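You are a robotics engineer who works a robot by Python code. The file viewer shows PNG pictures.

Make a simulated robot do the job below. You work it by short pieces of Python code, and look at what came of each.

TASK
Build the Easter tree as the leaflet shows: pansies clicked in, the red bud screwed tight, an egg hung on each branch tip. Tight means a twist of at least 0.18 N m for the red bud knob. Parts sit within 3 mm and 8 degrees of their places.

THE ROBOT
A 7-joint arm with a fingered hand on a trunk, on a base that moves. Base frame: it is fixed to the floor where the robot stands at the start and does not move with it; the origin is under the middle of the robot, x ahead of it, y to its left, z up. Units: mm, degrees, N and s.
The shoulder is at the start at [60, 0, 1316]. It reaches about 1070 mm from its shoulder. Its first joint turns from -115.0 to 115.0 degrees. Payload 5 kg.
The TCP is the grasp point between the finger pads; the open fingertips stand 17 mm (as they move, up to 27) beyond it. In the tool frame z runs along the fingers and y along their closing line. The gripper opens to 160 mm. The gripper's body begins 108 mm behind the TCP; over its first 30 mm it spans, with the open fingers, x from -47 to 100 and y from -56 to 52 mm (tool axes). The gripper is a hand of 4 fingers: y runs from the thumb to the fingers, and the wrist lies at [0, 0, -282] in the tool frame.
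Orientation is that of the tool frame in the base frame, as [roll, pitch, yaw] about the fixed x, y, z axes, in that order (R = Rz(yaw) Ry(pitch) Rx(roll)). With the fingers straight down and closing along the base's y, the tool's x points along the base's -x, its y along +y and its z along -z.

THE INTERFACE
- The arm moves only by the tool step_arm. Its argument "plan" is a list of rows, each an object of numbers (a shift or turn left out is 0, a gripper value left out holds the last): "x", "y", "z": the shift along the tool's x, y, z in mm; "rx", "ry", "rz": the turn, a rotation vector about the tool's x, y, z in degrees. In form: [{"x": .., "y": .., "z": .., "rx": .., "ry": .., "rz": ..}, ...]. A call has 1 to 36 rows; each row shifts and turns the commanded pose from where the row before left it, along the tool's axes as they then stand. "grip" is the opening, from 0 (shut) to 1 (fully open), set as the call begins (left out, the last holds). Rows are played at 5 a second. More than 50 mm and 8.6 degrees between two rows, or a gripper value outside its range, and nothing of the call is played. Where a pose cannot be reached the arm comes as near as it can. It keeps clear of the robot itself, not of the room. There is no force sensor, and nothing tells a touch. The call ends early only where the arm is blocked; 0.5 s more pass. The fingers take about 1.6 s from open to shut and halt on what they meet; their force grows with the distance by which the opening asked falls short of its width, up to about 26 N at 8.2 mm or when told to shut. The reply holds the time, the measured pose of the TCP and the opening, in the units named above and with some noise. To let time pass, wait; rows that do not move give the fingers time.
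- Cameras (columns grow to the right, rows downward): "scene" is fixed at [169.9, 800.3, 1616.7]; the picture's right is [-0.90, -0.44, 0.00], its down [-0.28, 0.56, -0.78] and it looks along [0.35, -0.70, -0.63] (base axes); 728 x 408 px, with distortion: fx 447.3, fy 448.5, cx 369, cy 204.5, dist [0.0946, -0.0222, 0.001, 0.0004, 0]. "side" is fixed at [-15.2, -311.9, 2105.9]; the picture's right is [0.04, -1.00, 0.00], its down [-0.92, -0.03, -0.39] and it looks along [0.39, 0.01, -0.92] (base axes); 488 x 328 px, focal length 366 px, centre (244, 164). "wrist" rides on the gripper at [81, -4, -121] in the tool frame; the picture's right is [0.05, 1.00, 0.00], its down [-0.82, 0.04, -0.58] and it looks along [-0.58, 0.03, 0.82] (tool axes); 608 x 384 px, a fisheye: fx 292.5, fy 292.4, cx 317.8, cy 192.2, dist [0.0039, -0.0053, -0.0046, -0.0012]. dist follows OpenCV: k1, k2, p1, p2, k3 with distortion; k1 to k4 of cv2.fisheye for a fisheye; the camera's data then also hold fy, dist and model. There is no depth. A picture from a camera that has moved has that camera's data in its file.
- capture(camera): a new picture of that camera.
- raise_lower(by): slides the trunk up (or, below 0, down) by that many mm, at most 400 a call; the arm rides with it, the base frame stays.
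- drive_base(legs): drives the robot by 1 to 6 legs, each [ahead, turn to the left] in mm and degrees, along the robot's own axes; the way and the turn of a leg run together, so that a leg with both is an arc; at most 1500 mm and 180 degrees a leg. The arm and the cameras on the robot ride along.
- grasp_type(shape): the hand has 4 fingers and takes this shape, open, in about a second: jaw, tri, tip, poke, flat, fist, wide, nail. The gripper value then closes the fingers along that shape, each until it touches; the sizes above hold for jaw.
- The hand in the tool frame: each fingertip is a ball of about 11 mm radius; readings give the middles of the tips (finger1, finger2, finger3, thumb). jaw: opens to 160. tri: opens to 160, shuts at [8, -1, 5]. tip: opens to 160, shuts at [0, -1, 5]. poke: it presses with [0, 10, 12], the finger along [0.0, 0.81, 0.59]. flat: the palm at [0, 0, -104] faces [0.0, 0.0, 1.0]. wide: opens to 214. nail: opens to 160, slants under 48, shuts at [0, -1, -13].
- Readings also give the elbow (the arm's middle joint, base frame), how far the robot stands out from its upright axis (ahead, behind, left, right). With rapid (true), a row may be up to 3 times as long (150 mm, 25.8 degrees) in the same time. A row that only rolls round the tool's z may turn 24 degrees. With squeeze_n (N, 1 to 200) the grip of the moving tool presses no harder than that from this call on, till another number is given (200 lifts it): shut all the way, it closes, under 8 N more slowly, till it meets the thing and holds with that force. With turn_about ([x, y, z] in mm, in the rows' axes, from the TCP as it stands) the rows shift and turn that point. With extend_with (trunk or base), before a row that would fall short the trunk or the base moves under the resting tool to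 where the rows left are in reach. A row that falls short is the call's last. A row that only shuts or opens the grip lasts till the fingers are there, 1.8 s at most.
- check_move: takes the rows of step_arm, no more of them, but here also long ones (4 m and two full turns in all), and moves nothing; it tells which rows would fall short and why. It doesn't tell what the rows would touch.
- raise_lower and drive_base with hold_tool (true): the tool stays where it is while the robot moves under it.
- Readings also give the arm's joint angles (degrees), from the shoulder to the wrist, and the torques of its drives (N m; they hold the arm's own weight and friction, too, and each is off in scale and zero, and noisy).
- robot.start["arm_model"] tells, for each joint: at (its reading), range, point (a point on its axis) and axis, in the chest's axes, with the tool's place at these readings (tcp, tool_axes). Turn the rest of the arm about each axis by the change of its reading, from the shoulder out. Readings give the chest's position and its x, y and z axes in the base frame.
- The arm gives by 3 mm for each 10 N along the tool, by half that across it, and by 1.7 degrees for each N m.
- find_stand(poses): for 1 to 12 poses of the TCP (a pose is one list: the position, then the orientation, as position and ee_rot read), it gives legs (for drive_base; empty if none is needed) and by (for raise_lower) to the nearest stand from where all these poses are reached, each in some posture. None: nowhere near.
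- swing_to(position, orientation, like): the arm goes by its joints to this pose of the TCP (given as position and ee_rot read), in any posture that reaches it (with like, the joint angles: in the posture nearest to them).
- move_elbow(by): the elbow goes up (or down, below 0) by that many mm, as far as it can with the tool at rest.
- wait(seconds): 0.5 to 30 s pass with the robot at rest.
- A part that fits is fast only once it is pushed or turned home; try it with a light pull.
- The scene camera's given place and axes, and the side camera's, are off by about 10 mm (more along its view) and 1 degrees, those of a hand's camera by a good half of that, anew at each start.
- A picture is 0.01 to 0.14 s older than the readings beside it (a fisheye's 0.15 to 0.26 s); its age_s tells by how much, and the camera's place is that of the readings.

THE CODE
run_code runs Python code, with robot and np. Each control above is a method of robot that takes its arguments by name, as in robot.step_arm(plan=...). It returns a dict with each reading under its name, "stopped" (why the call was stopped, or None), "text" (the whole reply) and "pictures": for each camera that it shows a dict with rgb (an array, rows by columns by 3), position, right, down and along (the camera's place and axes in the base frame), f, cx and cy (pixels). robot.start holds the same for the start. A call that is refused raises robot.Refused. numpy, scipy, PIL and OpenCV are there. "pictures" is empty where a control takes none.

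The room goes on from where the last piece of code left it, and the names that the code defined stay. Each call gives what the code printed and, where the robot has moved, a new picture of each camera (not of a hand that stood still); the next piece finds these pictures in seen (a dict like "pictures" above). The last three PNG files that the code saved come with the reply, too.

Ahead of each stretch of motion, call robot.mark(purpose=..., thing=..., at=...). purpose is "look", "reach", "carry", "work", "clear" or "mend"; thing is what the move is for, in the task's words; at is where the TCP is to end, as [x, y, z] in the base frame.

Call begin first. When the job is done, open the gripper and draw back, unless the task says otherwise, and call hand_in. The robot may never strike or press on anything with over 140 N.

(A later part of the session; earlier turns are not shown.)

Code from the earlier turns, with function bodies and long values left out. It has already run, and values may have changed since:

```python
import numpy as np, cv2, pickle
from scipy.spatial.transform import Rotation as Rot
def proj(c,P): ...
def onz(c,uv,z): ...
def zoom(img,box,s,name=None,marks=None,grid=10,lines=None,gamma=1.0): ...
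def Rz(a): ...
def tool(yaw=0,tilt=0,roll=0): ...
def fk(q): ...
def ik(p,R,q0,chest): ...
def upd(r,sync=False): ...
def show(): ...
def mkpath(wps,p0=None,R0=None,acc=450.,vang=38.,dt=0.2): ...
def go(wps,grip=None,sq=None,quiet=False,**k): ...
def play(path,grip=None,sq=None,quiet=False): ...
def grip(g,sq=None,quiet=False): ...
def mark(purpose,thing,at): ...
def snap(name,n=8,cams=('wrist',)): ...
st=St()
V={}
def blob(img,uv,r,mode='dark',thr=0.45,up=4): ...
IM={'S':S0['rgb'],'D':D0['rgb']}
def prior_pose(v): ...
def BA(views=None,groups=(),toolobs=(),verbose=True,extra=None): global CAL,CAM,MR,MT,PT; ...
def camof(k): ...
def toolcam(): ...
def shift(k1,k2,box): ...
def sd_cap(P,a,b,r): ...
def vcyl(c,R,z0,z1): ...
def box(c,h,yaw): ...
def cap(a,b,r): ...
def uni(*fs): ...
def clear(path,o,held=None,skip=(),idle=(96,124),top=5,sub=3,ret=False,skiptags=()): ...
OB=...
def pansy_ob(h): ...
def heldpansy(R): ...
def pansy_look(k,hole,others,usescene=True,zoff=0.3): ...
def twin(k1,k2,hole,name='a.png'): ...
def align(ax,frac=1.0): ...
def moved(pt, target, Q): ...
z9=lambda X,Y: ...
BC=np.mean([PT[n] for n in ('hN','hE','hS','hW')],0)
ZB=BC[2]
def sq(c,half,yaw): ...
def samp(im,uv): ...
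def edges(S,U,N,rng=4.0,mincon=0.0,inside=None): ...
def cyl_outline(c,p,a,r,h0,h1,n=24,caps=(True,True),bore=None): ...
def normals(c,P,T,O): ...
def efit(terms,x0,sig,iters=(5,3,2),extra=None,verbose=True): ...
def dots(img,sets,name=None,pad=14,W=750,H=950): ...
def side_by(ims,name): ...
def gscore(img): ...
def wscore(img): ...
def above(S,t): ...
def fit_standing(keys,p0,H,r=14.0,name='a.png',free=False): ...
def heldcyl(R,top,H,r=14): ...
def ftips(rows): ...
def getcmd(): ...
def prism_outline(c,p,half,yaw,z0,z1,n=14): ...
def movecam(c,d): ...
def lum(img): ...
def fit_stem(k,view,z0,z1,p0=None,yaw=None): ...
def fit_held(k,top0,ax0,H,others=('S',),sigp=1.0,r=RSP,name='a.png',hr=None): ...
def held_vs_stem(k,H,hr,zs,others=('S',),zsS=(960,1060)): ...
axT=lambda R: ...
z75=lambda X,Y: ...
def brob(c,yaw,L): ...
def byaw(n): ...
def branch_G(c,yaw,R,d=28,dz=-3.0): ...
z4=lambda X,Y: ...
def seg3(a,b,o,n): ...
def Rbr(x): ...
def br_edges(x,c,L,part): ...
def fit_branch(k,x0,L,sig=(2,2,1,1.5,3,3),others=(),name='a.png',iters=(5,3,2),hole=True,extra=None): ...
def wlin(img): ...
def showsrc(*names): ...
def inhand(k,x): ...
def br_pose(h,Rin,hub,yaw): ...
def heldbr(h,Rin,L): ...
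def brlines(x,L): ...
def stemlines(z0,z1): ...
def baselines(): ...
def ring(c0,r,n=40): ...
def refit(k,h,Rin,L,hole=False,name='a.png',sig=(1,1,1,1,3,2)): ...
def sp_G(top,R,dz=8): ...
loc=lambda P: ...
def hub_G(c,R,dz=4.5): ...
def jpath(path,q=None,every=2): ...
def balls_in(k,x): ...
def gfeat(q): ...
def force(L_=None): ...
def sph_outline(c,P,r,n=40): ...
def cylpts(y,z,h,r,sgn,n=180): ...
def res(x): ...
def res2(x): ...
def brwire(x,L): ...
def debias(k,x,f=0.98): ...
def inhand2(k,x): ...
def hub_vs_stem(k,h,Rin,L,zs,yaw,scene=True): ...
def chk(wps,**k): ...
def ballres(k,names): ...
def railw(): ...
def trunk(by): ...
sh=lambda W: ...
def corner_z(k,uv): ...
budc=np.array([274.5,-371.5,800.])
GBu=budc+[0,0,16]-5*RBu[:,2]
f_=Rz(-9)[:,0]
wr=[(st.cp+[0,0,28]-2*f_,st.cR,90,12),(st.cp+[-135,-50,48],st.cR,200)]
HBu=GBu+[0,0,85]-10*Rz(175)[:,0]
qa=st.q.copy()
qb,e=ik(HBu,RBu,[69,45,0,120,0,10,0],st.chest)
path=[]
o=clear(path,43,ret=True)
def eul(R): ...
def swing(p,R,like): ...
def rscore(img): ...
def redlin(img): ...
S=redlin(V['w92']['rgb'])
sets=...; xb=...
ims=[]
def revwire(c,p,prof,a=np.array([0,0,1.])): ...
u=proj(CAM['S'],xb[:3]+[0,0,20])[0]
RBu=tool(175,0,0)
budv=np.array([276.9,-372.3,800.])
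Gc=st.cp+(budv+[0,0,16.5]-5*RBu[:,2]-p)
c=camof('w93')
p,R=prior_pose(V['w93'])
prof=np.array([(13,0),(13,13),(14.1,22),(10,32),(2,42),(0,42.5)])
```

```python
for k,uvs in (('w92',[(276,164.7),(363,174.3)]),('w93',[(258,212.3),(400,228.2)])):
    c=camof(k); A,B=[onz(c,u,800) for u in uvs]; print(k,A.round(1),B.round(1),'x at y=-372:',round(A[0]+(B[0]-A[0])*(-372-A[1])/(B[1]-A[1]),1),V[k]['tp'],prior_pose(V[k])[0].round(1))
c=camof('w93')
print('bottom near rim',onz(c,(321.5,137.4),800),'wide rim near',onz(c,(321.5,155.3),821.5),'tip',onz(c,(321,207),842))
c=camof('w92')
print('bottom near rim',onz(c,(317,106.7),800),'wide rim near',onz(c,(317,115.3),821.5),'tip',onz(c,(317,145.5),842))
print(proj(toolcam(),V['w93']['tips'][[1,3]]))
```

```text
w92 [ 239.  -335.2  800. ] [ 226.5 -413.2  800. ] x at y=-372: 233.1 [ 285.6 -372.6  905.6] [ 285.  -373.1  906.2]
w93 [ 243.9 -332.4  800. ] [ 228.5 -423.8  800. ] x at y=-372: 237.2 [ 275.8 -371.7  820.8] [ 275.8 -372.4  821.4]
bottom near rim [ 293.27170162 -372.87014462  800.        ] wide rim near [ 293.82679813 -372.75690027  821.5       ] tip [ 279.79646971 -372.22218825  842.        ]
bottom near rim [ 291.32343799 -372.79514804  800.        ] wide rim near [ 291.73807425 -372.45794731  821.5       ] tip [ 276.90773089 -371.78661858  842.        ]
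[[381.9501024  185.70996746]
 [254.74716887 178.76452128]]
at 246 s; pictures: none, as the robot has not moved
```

```python
go([(st.cp+[3.8,-0.2,0],RBu,25)])
snap('w94',8)
tc=toolcam()
def budwire_tool(x,y,hb): # bud bottom hb below the ball line, tool frame
    p=np.array([x,y,5+hb]); a=np.array([0,0,-1.])
    return revwire(tc,p,prof,a)+[proj(tc,ring(p+21.5*a,14.3))]
prof=np.array([(13.2,0),(13.2,13),(14.3,21.5),(9.5,32),(2,41.5),(0,42)])
zoom(V['w94']['rgb'],(240,130,410,250),8,'a.png',lines=budwire_tool(0,0,16.5))
```

```text
t 246.9 stopped None pos [279.7, -372.3, 820.8] cmd [ 280.3 -371.8  821.6] dp [-0.6 -0.5 -0.8] drot [-0.11 -0.09 -0.  ]
  open 42.8 tip tips [[29.8, 124.6, -14.7], [-0.8, 31.8, 6.4], [-30.1, 123.6, -14.3], [0.8, -33.7, 3.7]]
  q [67.4, 56.8, -0.7, 120.8, 13.4, 2.8, 12.4] tau [1.78, -35.81, 2.09, -1.35, 0.0, 0.04, 0.06] elbow [264.0, -317.2, 1493.5] chest [69.1, -0.2, 1315.9]
at 247 s; pictures: scene, wrist, side, a.png
```

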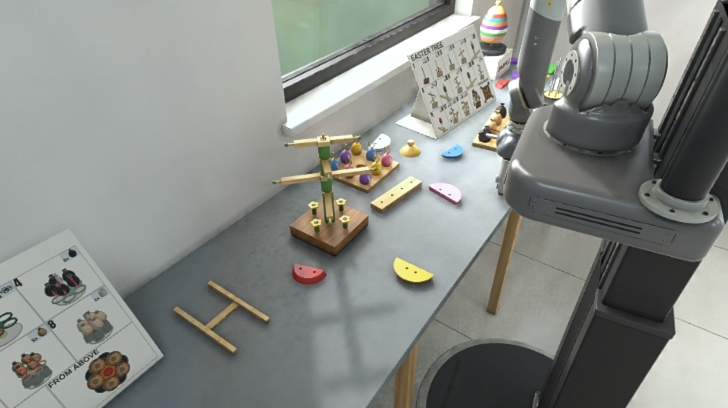

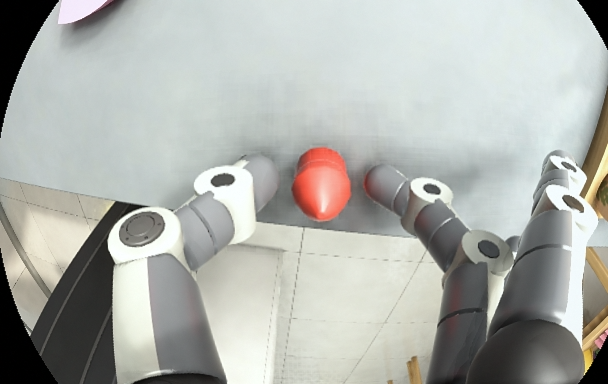

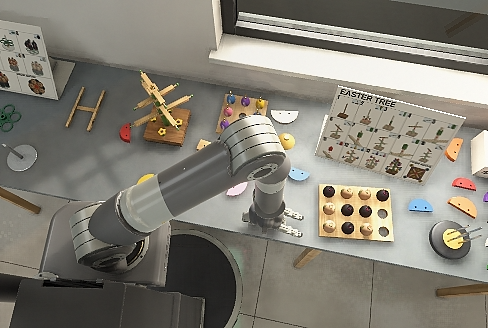

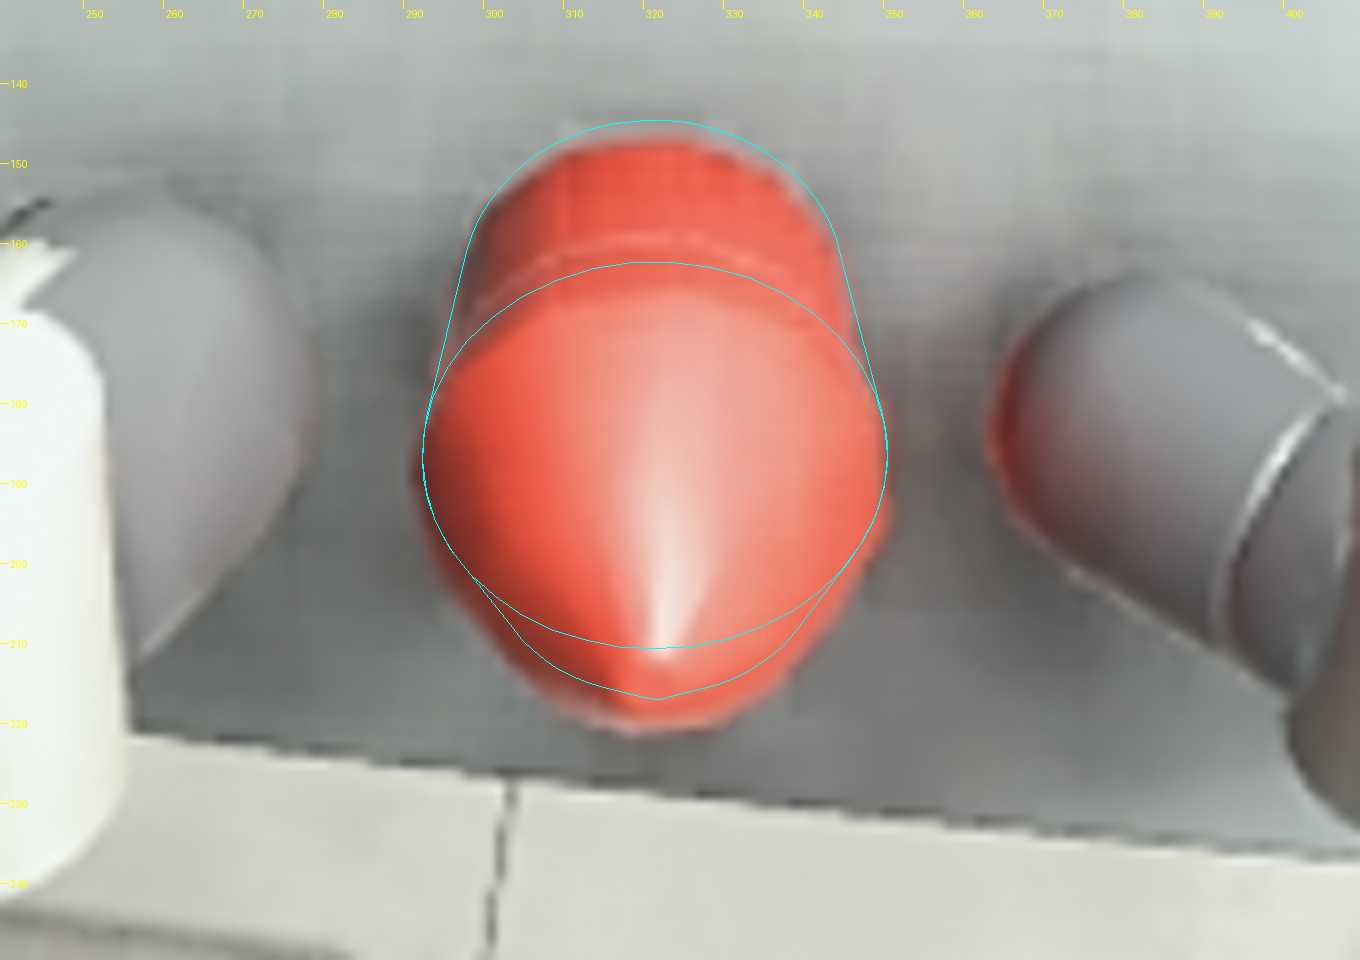

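```python
go([(st.cp+[-1.4,0,0],RBu,20)])
snap('w95',2); snap('w95',8)
print(shift('w94','w95',(290,140,352,225)))
zoom(V['w95']['rgb'],(240,130,410,250),8,'a.png',lines=budwire_tool(0,0,16.5))
```

```text
t 247.3 stopped None pos [278.1, -371.4, 822.1] cmd [ 278.9 -371.8  821.6] dp [-0.8  0.4  0.5] drot [-0.11 -0.09 -0.  ]
  open 42.8 tip tips [[29.8, 124.6, -14.7], [-0.8, 31.8, 6.4], [-30.1, 123.6, -14.3], [0.8, -33.7, 3.7]]
  q [67.6, 56.8, -0.7, 120.9, 13.4, 2.7, 12.4] tau [1.61, -36.36, 2.03, -1.31, -0.08, -0.16, 0.05] elbow [261.9, -322.4, 1495.9] chest [69.1, -0.2, 1315.9]
[-0.15  2.58]
at 247 s; pictures: scene, wrist, side, a.png
```

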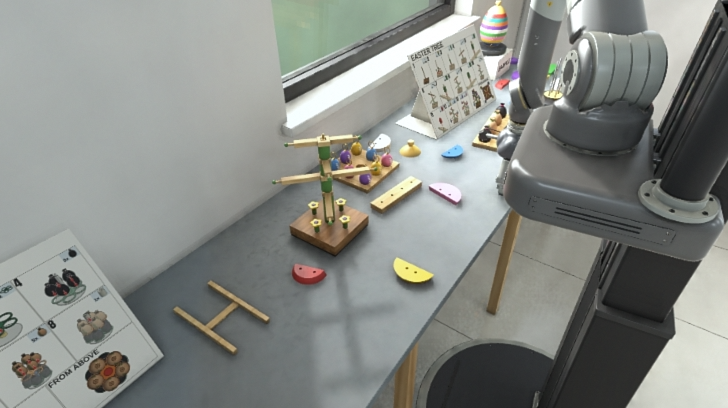

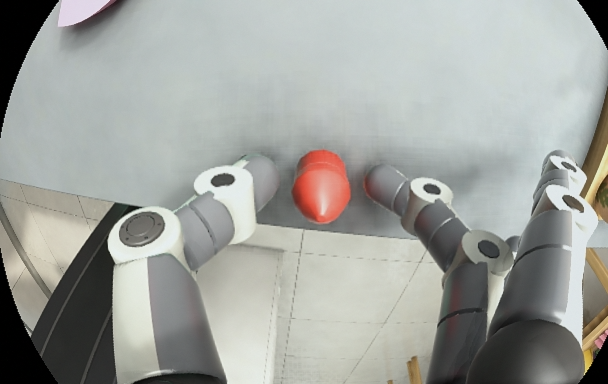

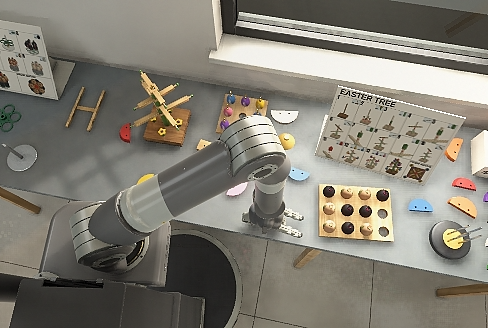

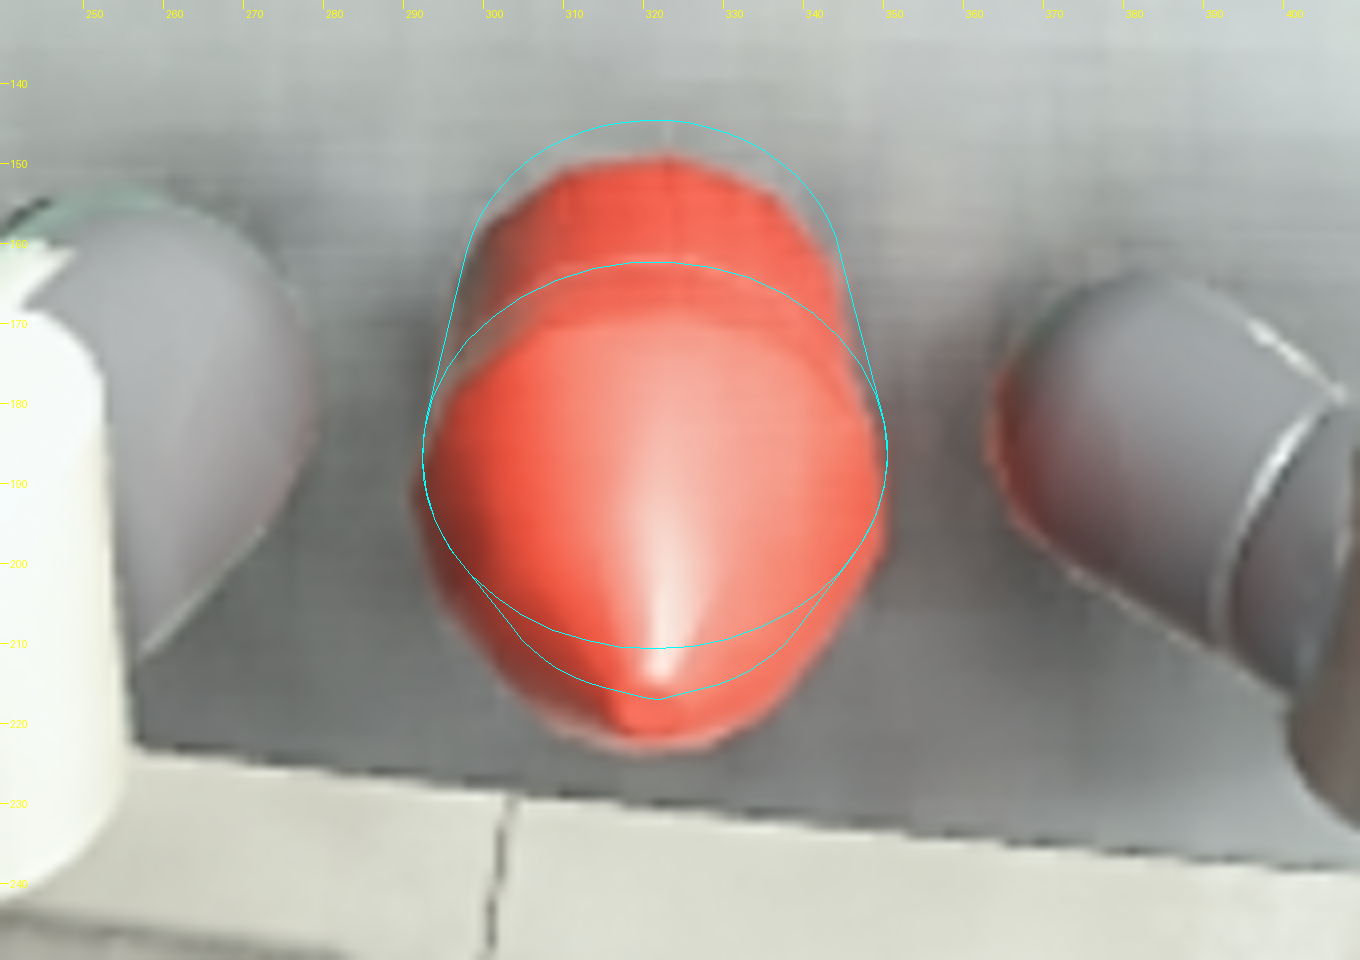

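```python
print(V['w95'].get('age_s'),V['w94'].get('age_s'),V['w93'].get('age_s'))
def settle(t=0.5): r=robot.wait(seconds=t); upd(r)
settle(); show()
snap('w96',8); print(V['w96'].get('age_s'))
print(shift('w95','w96',(290,140,352,225)))
zoom(V['w96']['rgb'],(240,130,410,250),8,'a.png',lines=budwire_tool(0,0,16.5))
```

```text
0.224 0.224 0.226
t 247.8 stopped None pos [278.1, -371.3, 822.1] cmd [ 278.9 -371.8  821.6] dp [-0.8  0.5  0.5] drot [-0.11 -0.09 -0.  ]
  open 42.8 tip tips [[29.8, 124.6, -14.7], [-0.8, 31.8, 6.4], [-30.1, 123.6, -14.3], [0.8, -33.7, 3.7]]
  q [67.6, 56.8, -0.7, 120.9, 13.4, 2.6, 12.4] tau [1.66, -36.93, 2.13, -1.51, -0.04, -0.02, 0.1] elbow [261.9, -322.4, 1495.9] chest [69.1, -0.2, 1315.9]
0.232
[ 0.62 -1.94]
at 248 s; pictures: scene, wrist, side, a.png
```

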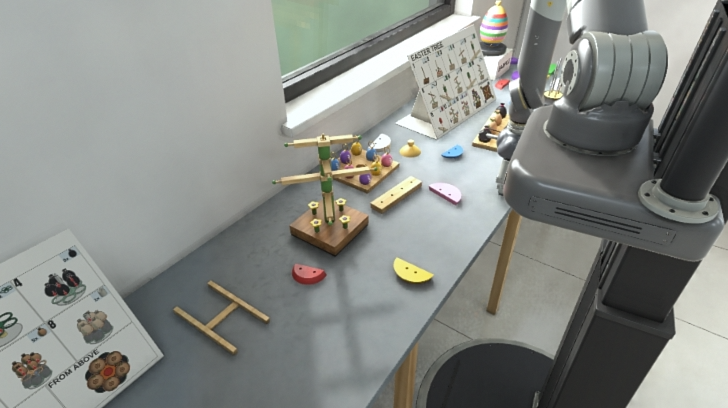

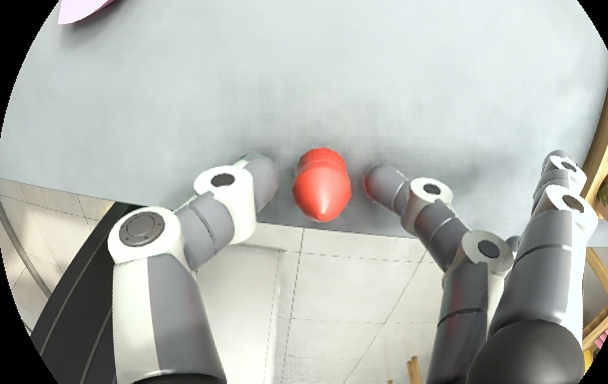

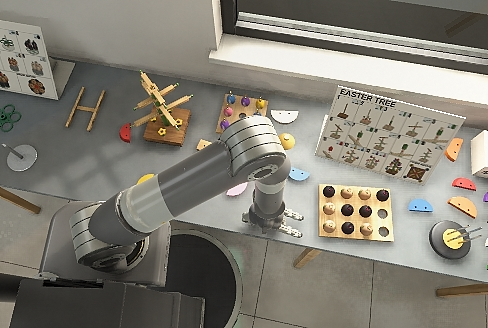

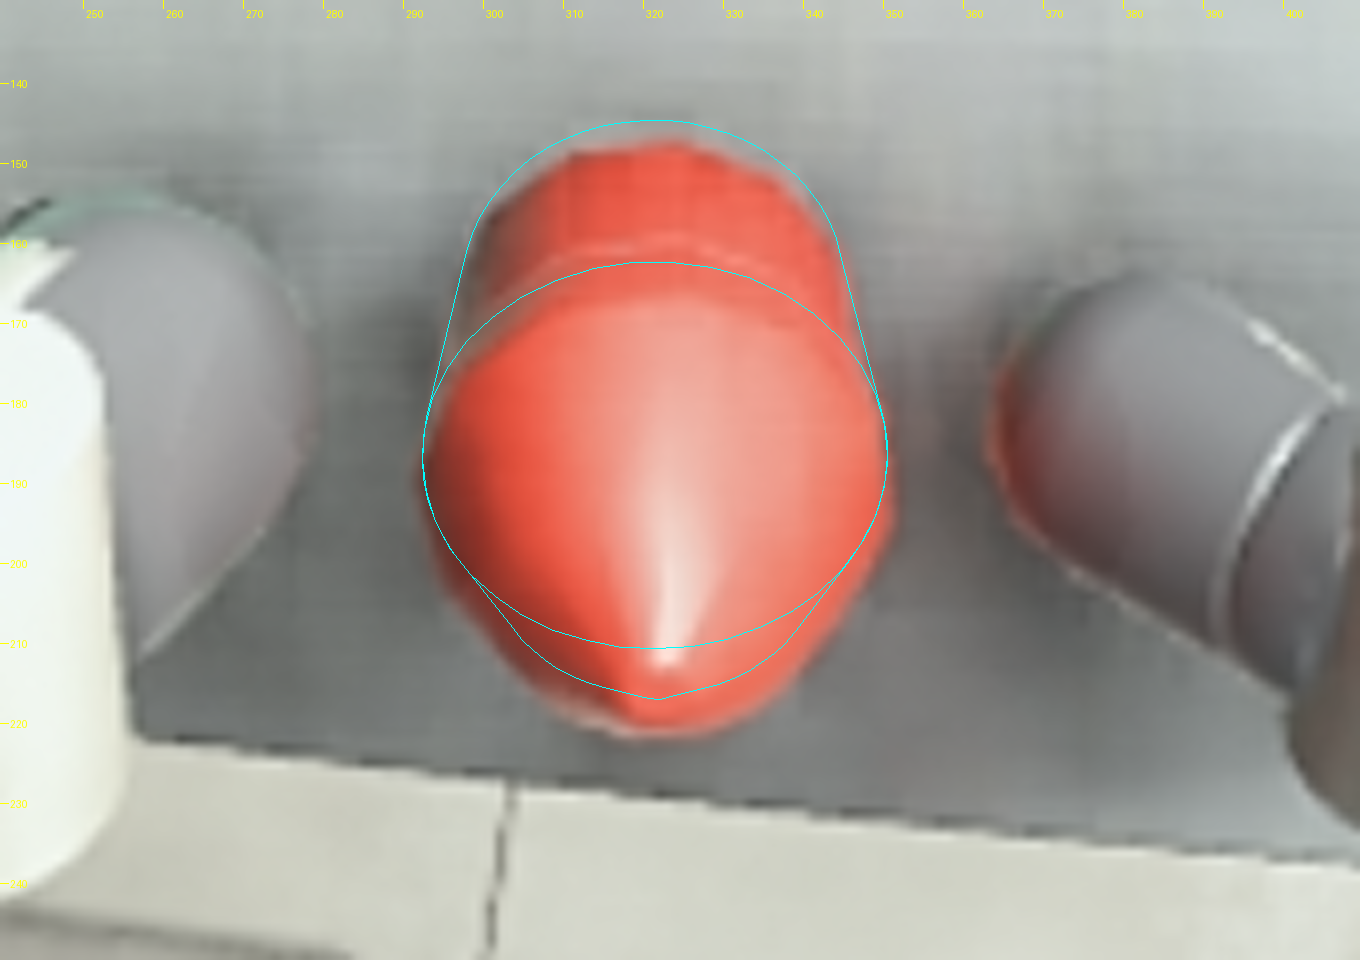

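```python
def go(wps,grip=None,sq=None,quiet=False,hold=0,**k):
    path=mkpath(wps,**k); return play(path+[path[-1]]*hold,grip,sq,quiet)
go([(st.cp+[-1.8,0,0],RBu,20)],quiet=True,hold=1)
Gc=st.cp.copy(); OB.pop('bud')
RT=tool(340,0,0); hb=16.5; PT_=np.r_[BC[:2],1093+9+hb+5]
wps=[(Gc+[0,0,85],RBu,110,40),([480,-220,1070],tool(250,0),220,80),(PT_+[-25,-60,14],tool(325,0),220,30),(PT_,RT,120)]
path=mkpath(wps,vang=42); o=clear(path[2:],24,held=heldcyl(RBu,26,42.5),ret=True); a_=chk(wps,vang=42); print(o[:4],a_,len(path))
play([(Gc,RBu)]*4,grip=0.0,sq=14)
snap('w97',4); zoom(V['w97']['rgb'],(240,130,410,250),8,'a.png',lines=budwire_tool(0,0,16.5))
if a_=='ok' and o[1][0]>12 and 19<st.r['opening']<30:
    mark('carry','red bud',PT_-[0,0,12])
    play(path+[path[-1]]*2)
    snap('w98',8,cams=('wrist','scene','side'))
    zoom(V['w98']['rgb'],(240,100,410,250),7,'b.png',lines=budwire_tool(0,0,16.5))
    side_by([zoom(V['w98_scene']['rgb'],(300,100,345,150),16),zoom(V['w98_side']['rgb'],(125,60,175,110),16)],'c.png')
```

```text
[(1.0, 'stem', 'held', np.float64(1.0)), (15.6, 'br4', 'held', np.float64(1.0)), (22.6, 'table', 'held', np.float64(0.0)), (27.6, 'sp3', 'held', np.float64(1.0))] ok 27
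t 250.4 stopped None pos [276.6, -371.5, 820.7] cmd [ 277.1 -371.8  821.6] dp [-0.5  0.3 -0.9] drot [-0.11 -0.09 -0.  ]
  open 24.8 tip tips [[28.8, 107.1, -1.1], [0.1, 22.1, 5.7], [-30.1, 100.5, 2.1], [-0.2, -24.4, 3.1]]
  q [67.8, 56.8, -0.6, 121.0, 13.3, 2.5, 12.3] tau [1.76, -36.92, 1.86, -1.62, -0.02, -0.02, 0.05] elbow [262.7, -317.2, 1494.8] chest [69.2, -0.2, 1315.9]
t 256.1 stopped None pos [660.4, 16.2, 1124.7] cmd [ 661.1   15.4 1123.5] dp [-0.7  0.8  1.2] drot [-0.01 -0.32 -0.2 ]
  open 24.8 tip tips [[29.9, 93.9, 5.5], [0.1, 22.1, 5.7], [-29.4, 99.6, 3.2], [-0.2, -24.4, 3.1]]
  q [23.5, 30.9, 31.4, 105.0, -35.9, 57.8, -67.5] tau [1.96, -34.94, 7.35, -7.88, 0.07, -0.01, 0.11] elbow [346.3, -69.1, 1633.2] chest [70.0, 0.1, 1317.1]
at 256 s; pictures: scene, wrist, side, a.png, b.png, c.png
```

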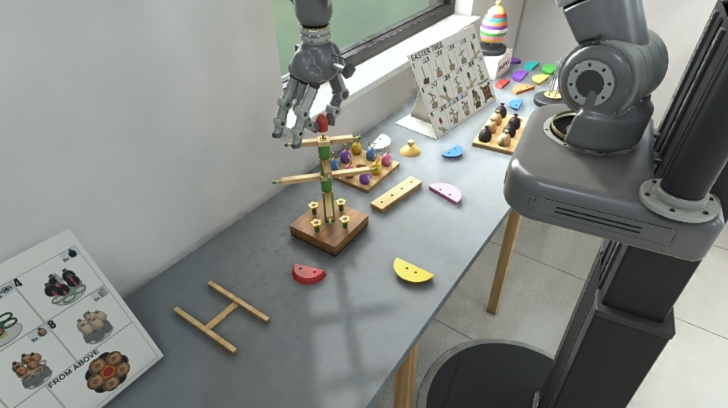

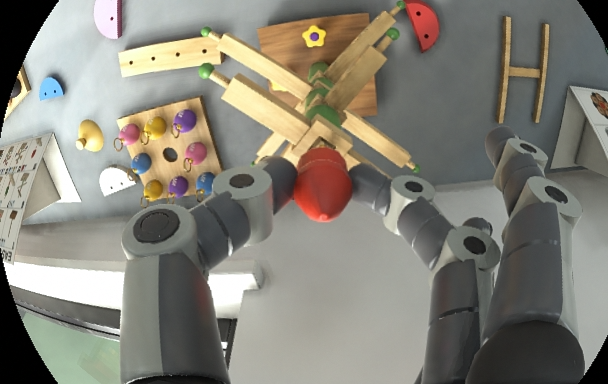

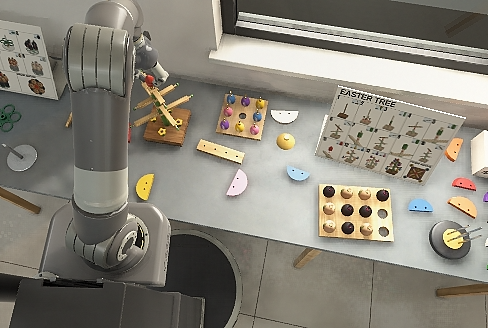

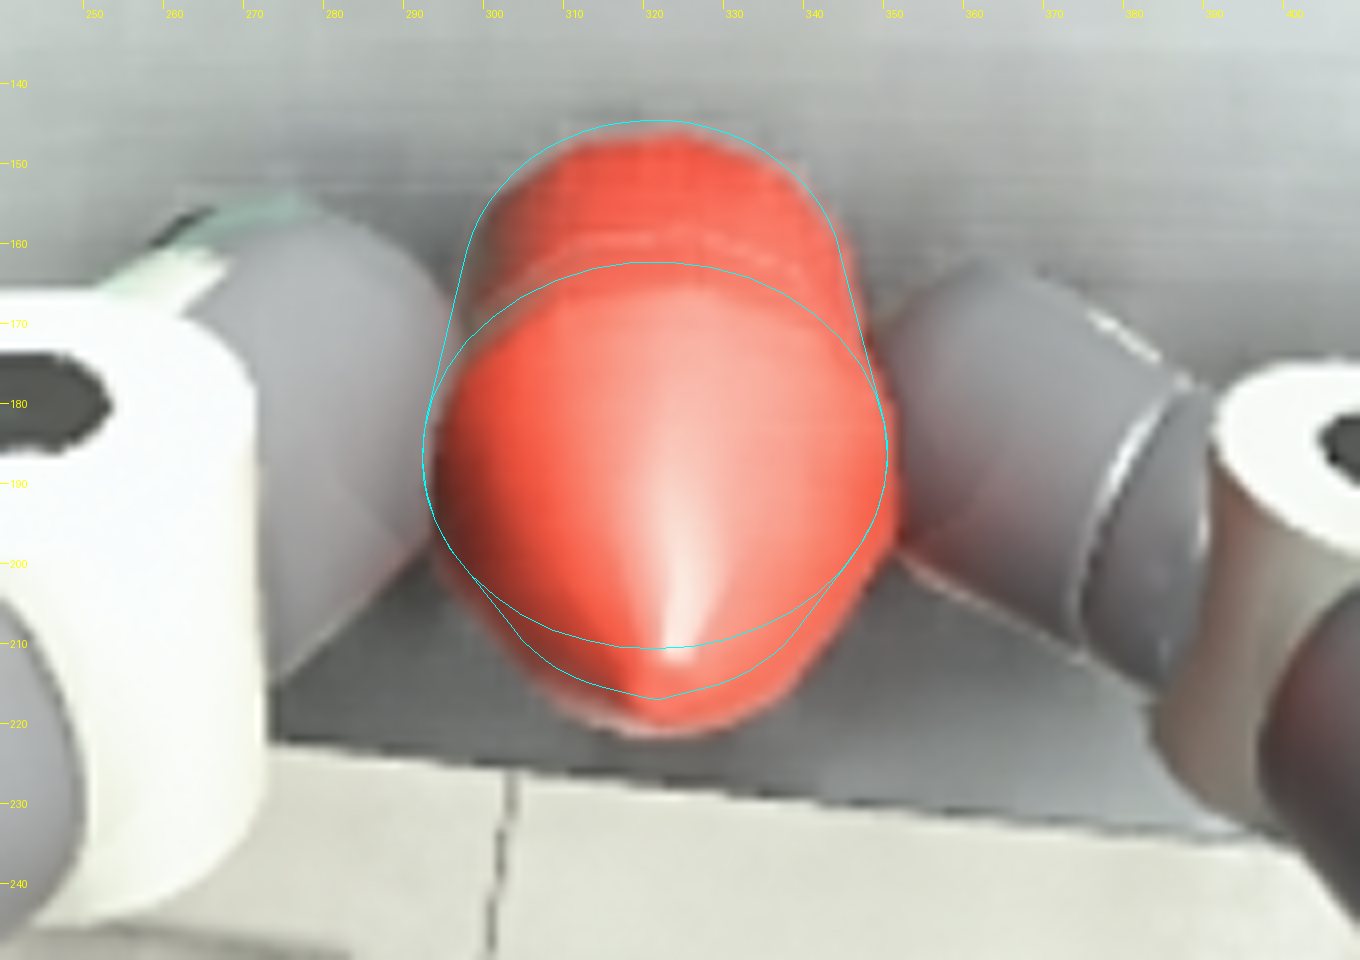

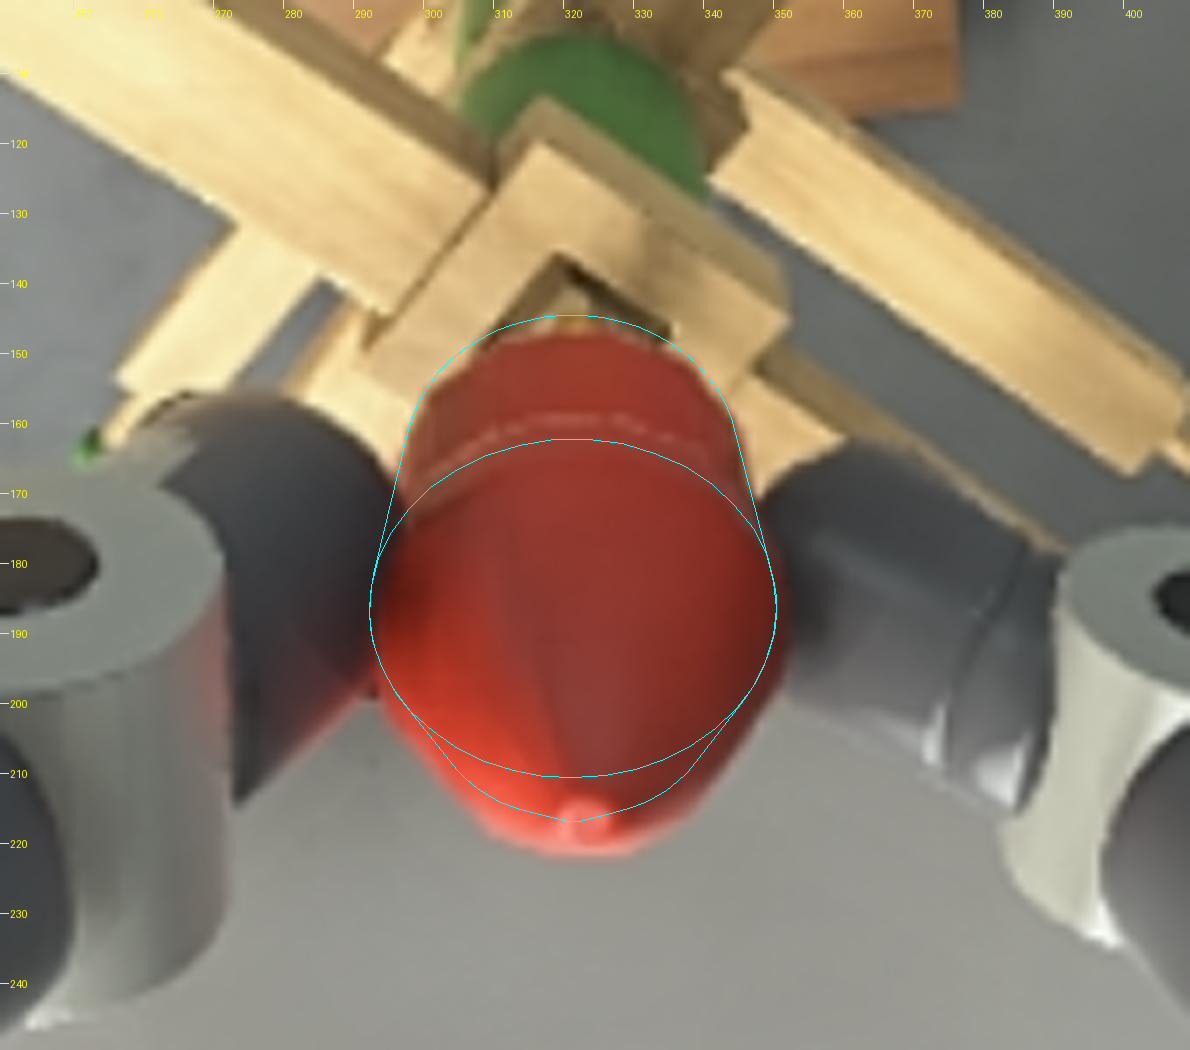

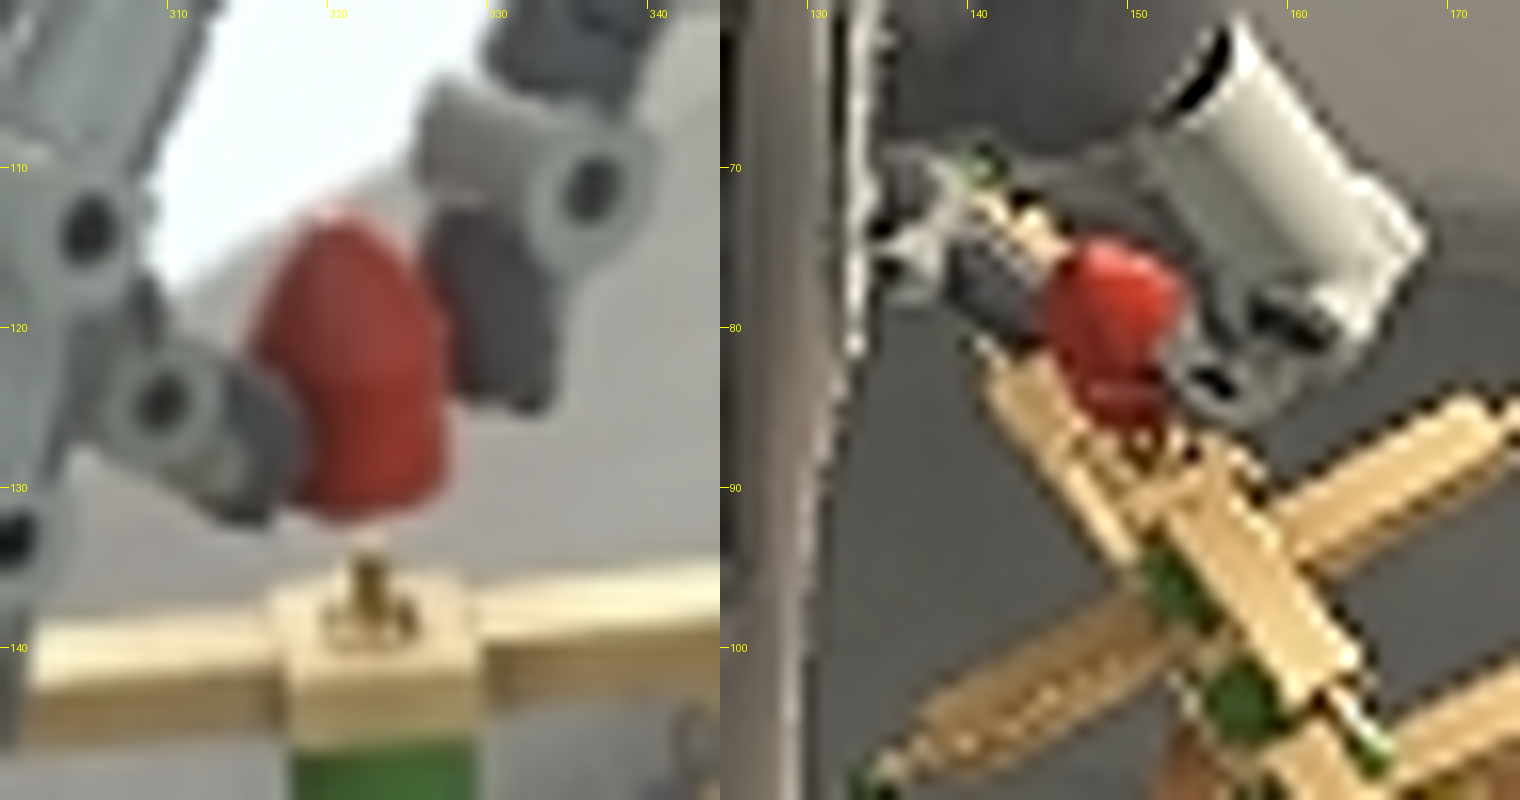

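```python
c=camof('w98'); p,R=prior_pose(V['w98']); print(p,V['w98']['tp'])
budT=np.array([-1.0,0.5,5+15.8])
b=p+R@budT; print('bottom',b.round(2),(b[:2]-BC[:2]).round(2))
x4=np.r_[BC[:2],ZB+244,37,0,0]
tips=[np.r_[BC[:2],ZB+z]+Rz(y)@[s*L,0,0] for z,y,L in((94,123,126),(142,37.5,126),(190,127,86),(238,37,86)) for s in(1,-1)]
zoom(V['w98']['rgb'],(280,105,365,190),11,'a.png',lines=[proj(c,l) for l in brwire(x4,86)[:2]+[ring(np.r_[BC[:2],ZB+243],3)]]+revwire(c,b,prof))
side_by([zoom(V['w98_scene']['rgb'],(308,108,338,146),24,lines=revwire(CAM['S'],b,prof)+[proj(CAM['S'],l) for l in brwire(x4,86)[:2]+[ring(np.r_[BC[:2],1093],3)]]),zoom(V['w98_side']['rgb'],(138,68,165,100),28,lines=revwire(CAM['D'],b,prof)+[proj(CAM['D'],l) for l in brwire(x4,86)[:2]])],'b.png')
items=[]; IM['w98']=V['w98']['rgb']
for n in ('pk1','pk2','bl1','bl2','wh1','wh2','rd1','rd2'):
    u=proj(c,PT[n])[0]; q_=blob(IM['w98'],u,1.3,'dark'); print(n,u.round(1),None if q_ is None else (q_-u).round(2))
```

```text
[ 660.58691472   15.25955475 1124.42858497] [ 660.4   16.2 1124.7]
bottom [ 661.79   15.41 1103.63] [0.65 0.03]
pk1 [112.   18.1] [-0.54  0.03]
pk2 [112.   -2.2] None
bl1 [54.8 90.8] [-0.36  0.21]
bl2 [45.6 93.4] [-0.58  0.01]
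wh1 [122.4 183.2] [-1.15  0.  ]
wh2 [111.8 187.5] [-0.74 -0.13]
rd1 [425.7  36.1] [ 0.2  -0.26]
rd2 [417.8  13.5] [ 0.12 -0.32]
at 256 s; pictures: a.png, b.png
```

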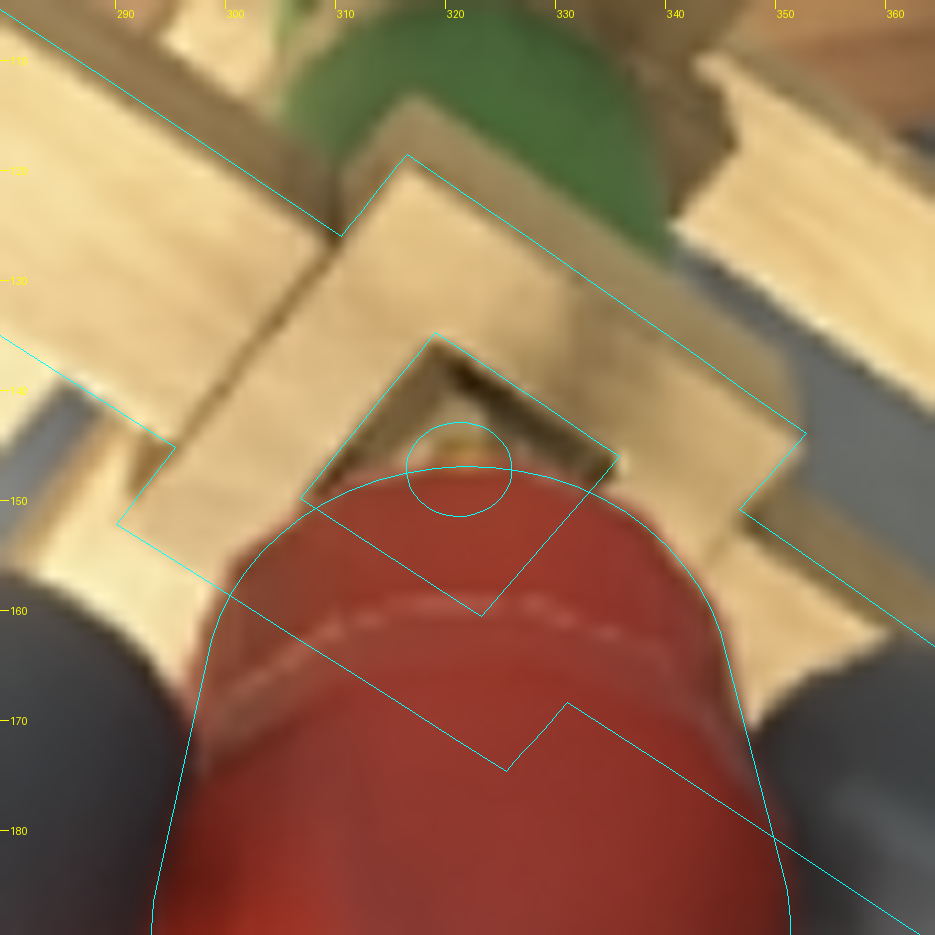

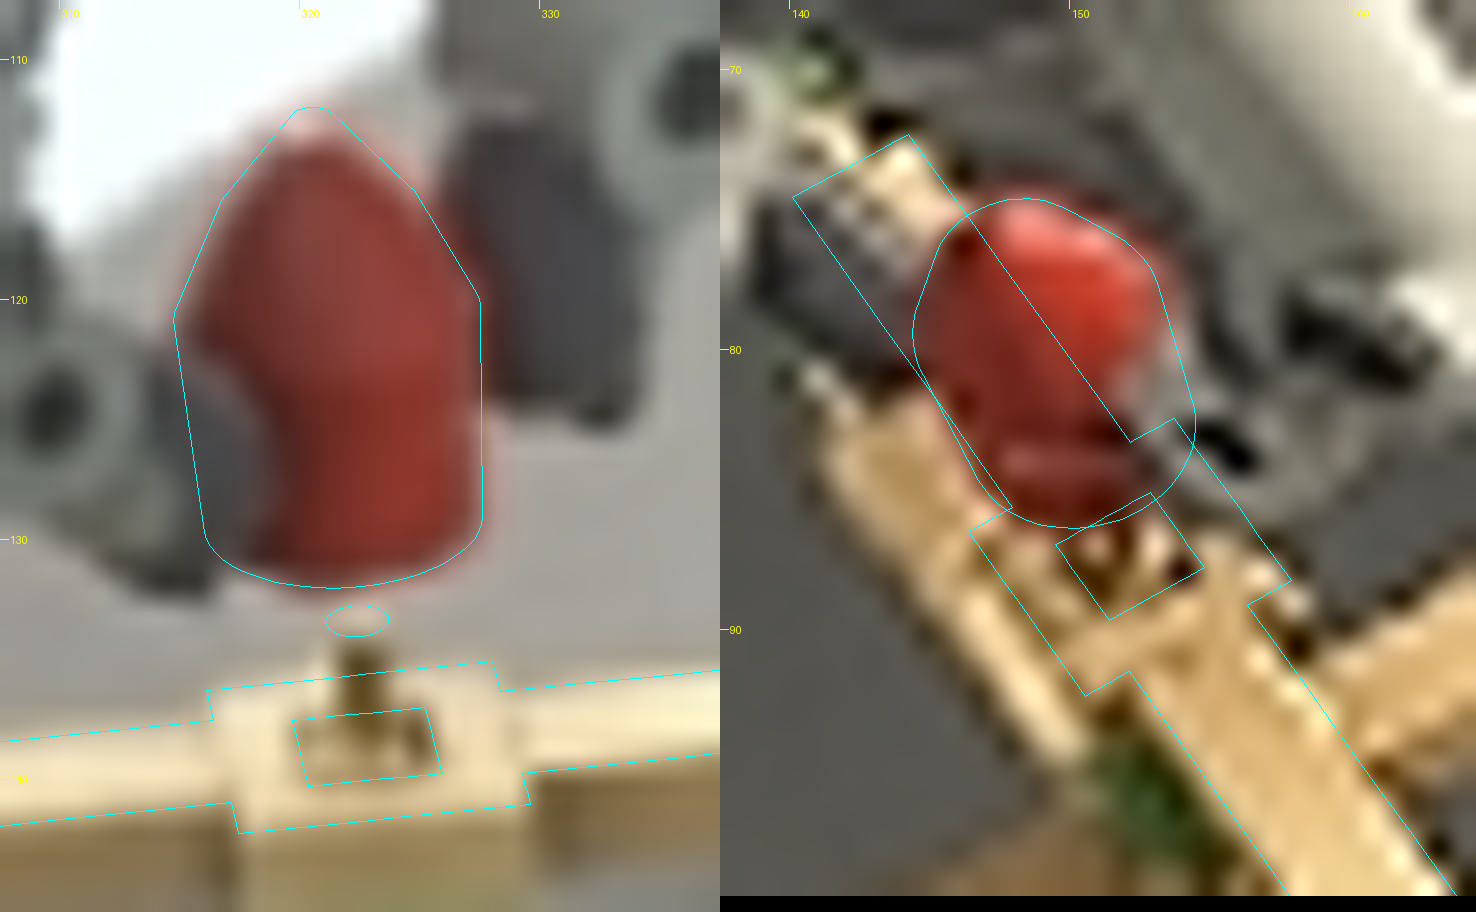

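```python
go([(st.cp+[-0.3,0,-6],RT,30,2),(st.cp+[-0.3,0,-13.0],RT,14)],hold=2); print(force())
snap('w99',6,cams=('wrist','scene'))
print('in hand',shift('w98','w99',(300,150,345,222)))
p,R=prior_pose(V['w99']); b=p+R@budT; print(b)
side_by([zoom(V['w99']['rgb'],(270,110,375,230),7),zoom(V['w99_scene']['rgb'],(305,108,341,146),22,lines=revwire(CAM['S'],b,prof))],'a.png')
```

```text
t 257.4 stopped None pos [660.7, 15.0, 1112.9] cmd [ 660.8   15.4 1110.5] dp [-0.1 -0.4  2.4] drot [ 0.  -0.  -0.3]
  open 25.6 tip tips [[29.9, 93.9, 5.5], [0.3, 20.7, 6.4], [-29.4, 99.6, 3.2], [-0.2, -24.4, 3.1]]
  q [22.8, 32.1, 30.7, 104.9, -36.4, 57.0, -66.6] tau [1.74, -30.16, 6.28, -5.65, 0.15, 0.01, 0.05] elbow [354.7, -69.0, 1625.4] chest [70.0, -0.9, 1315.3]
{2: (np.float64(4.04), np.float64(8.3)), 3: (np.float64(-0.52), np.float64(4.4)), 4: (np.float64(2.34), np.float64(7.8)), 6: (np.float64(-0.06), np.float64(213.0))}
in hand [0.21 0.73]
[ 661.96554617   14.78255029 1091.67462797]
at 257 s; pictures: scene, wrist, side, a.png
```

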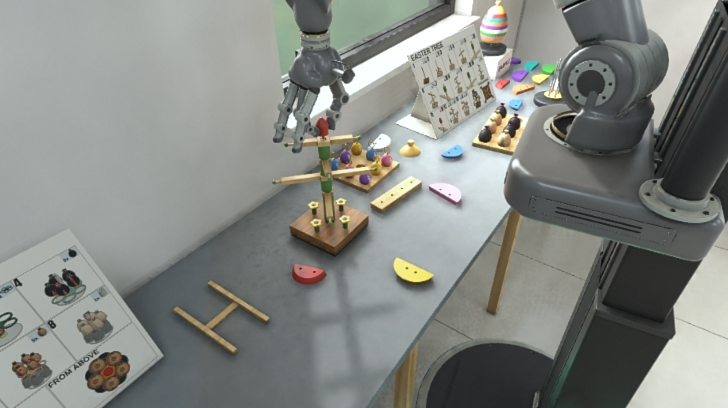

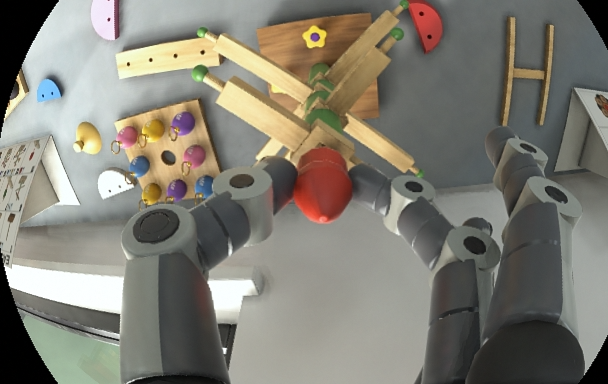

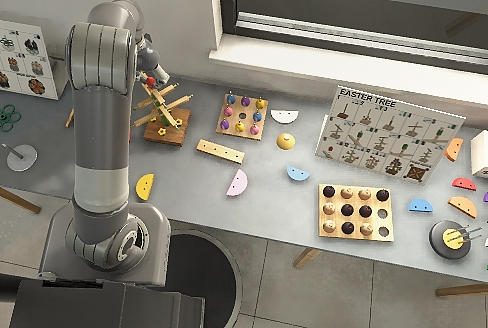

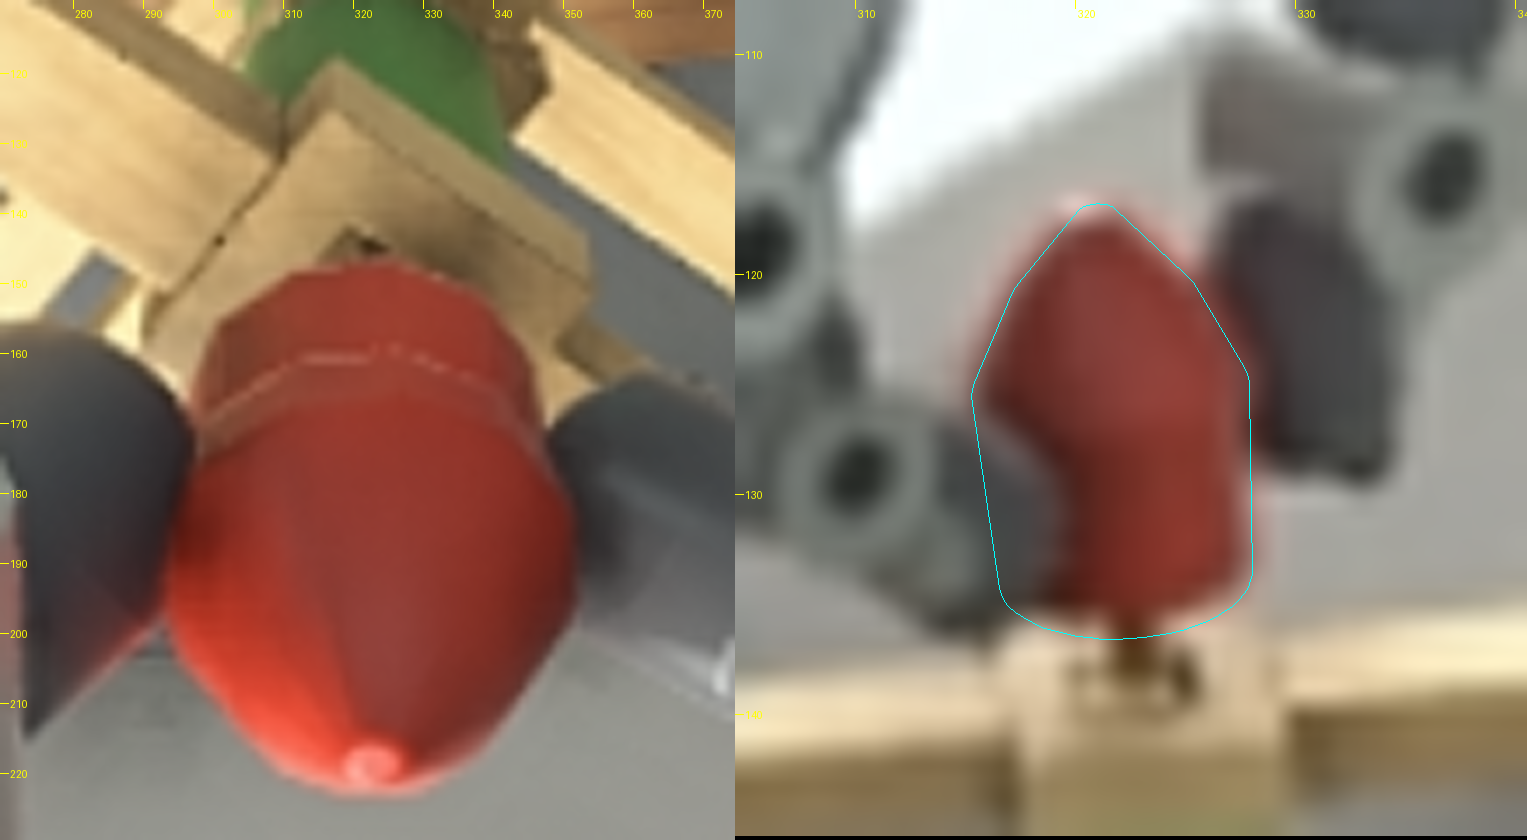

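```python
def roll(ang,step=20,dz=0.0,about=None,grip=None,sq=None,hold=0,quiet=False,ramp=True):
    n=max(1,int(np.ceil(abs(ang)/step))); w=np.ones(n)
    if ramp and abs(ang)>=2*step:
        n=int(np.ceil(abs(ang)/step))+1; w=np.ones(n); w[0]=w[-1]=0.5
    w/=w.sum(); rows=[]
    for f in w:
        r={'rz':float(ang*f)}
        if dz: r['z']=float(dz*f)
        rows.append(r)
    rows+=[{'x':0.}]*hold; kw={}
    if about is not None: kw['turn_about']=[float(v) for v in about]
    if grip is not None: kw['grip']=float(grip)
    if sq is not None: kw['squeeze_n']=sq
    r=robot.step_arm(plan=rows,**kw)
    a=np.zeros(3) if about is None else np.array(about,float); P=st.cp+st.cR@a+dz*st.cR[:,2]
    st.cR=st.cR@Rz(ang); st.cp=P-st.cR@a; upd(r)
    if r['stopped']: print('STOPPED',r['text']); getcmd()
    if not quiet: show(); print(force())
    return r
mark('work','red bud',np.r_[BC[:2],ZB+244+21])
AB=[-0.7,0.4,0]
try: roll(120,step=15,about=AB,grip=0.0,sq=20,hold=2)
except robot.Refused as e: print('refused',e)
snap('w100',6,cams=('wrist','scene','side'))
print('in hand',shift('w99','w100',(300,150,345,222)))
p,R=prior_pose(V['w100']); b=p+R@budT; print(b)
side_by([zoom(V['w100']['rgb'],(270,110,375,230),7),zoom(V['w100_scene']['rgb'],(305,108,341,146),22,lines=revwire(CAM['S'],b,prof))],'a.png')
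```

```text
t 259.8 stopped None pos [663.2, 16.5, 1110.0] cmd [ 661.9   16.3 1110.5] dp [ 1.3  0.2 -0.5] drot [-0.05  0.22  0.2 ]
  open 23.2 tip tips [[29.9, 93.9, 5.5], [0.3, 20.7, 6.4], [-29.4, 99.6, 3.2], [-0.2, -23.5, 3.9]]
  q [3.0, 29.1, 5.7, 104.6, -18.3, 54.5, 40.1] tau [1.57, -36.56, 3.44, -8.11, -0.16, -0.22, 0.09] elbow [353.1, -7.9, 1636.6] chest [69.1, 1.3, 1315.8]
{2: (np.float64(-0.41), np.float64(-0.8)), 3: (np.float64(0.26), np.float64(-12.6)), 4: (np.float64(0.01), np.float64(0.0)), 6: (np.float64(-0.34), np.float64(364.8))}
in hand [-4.81  3.47]
[ 662.02560795   14.7970344  1089.75172867]
at 260 s; pictures: scene, wrist, side, a.png
```

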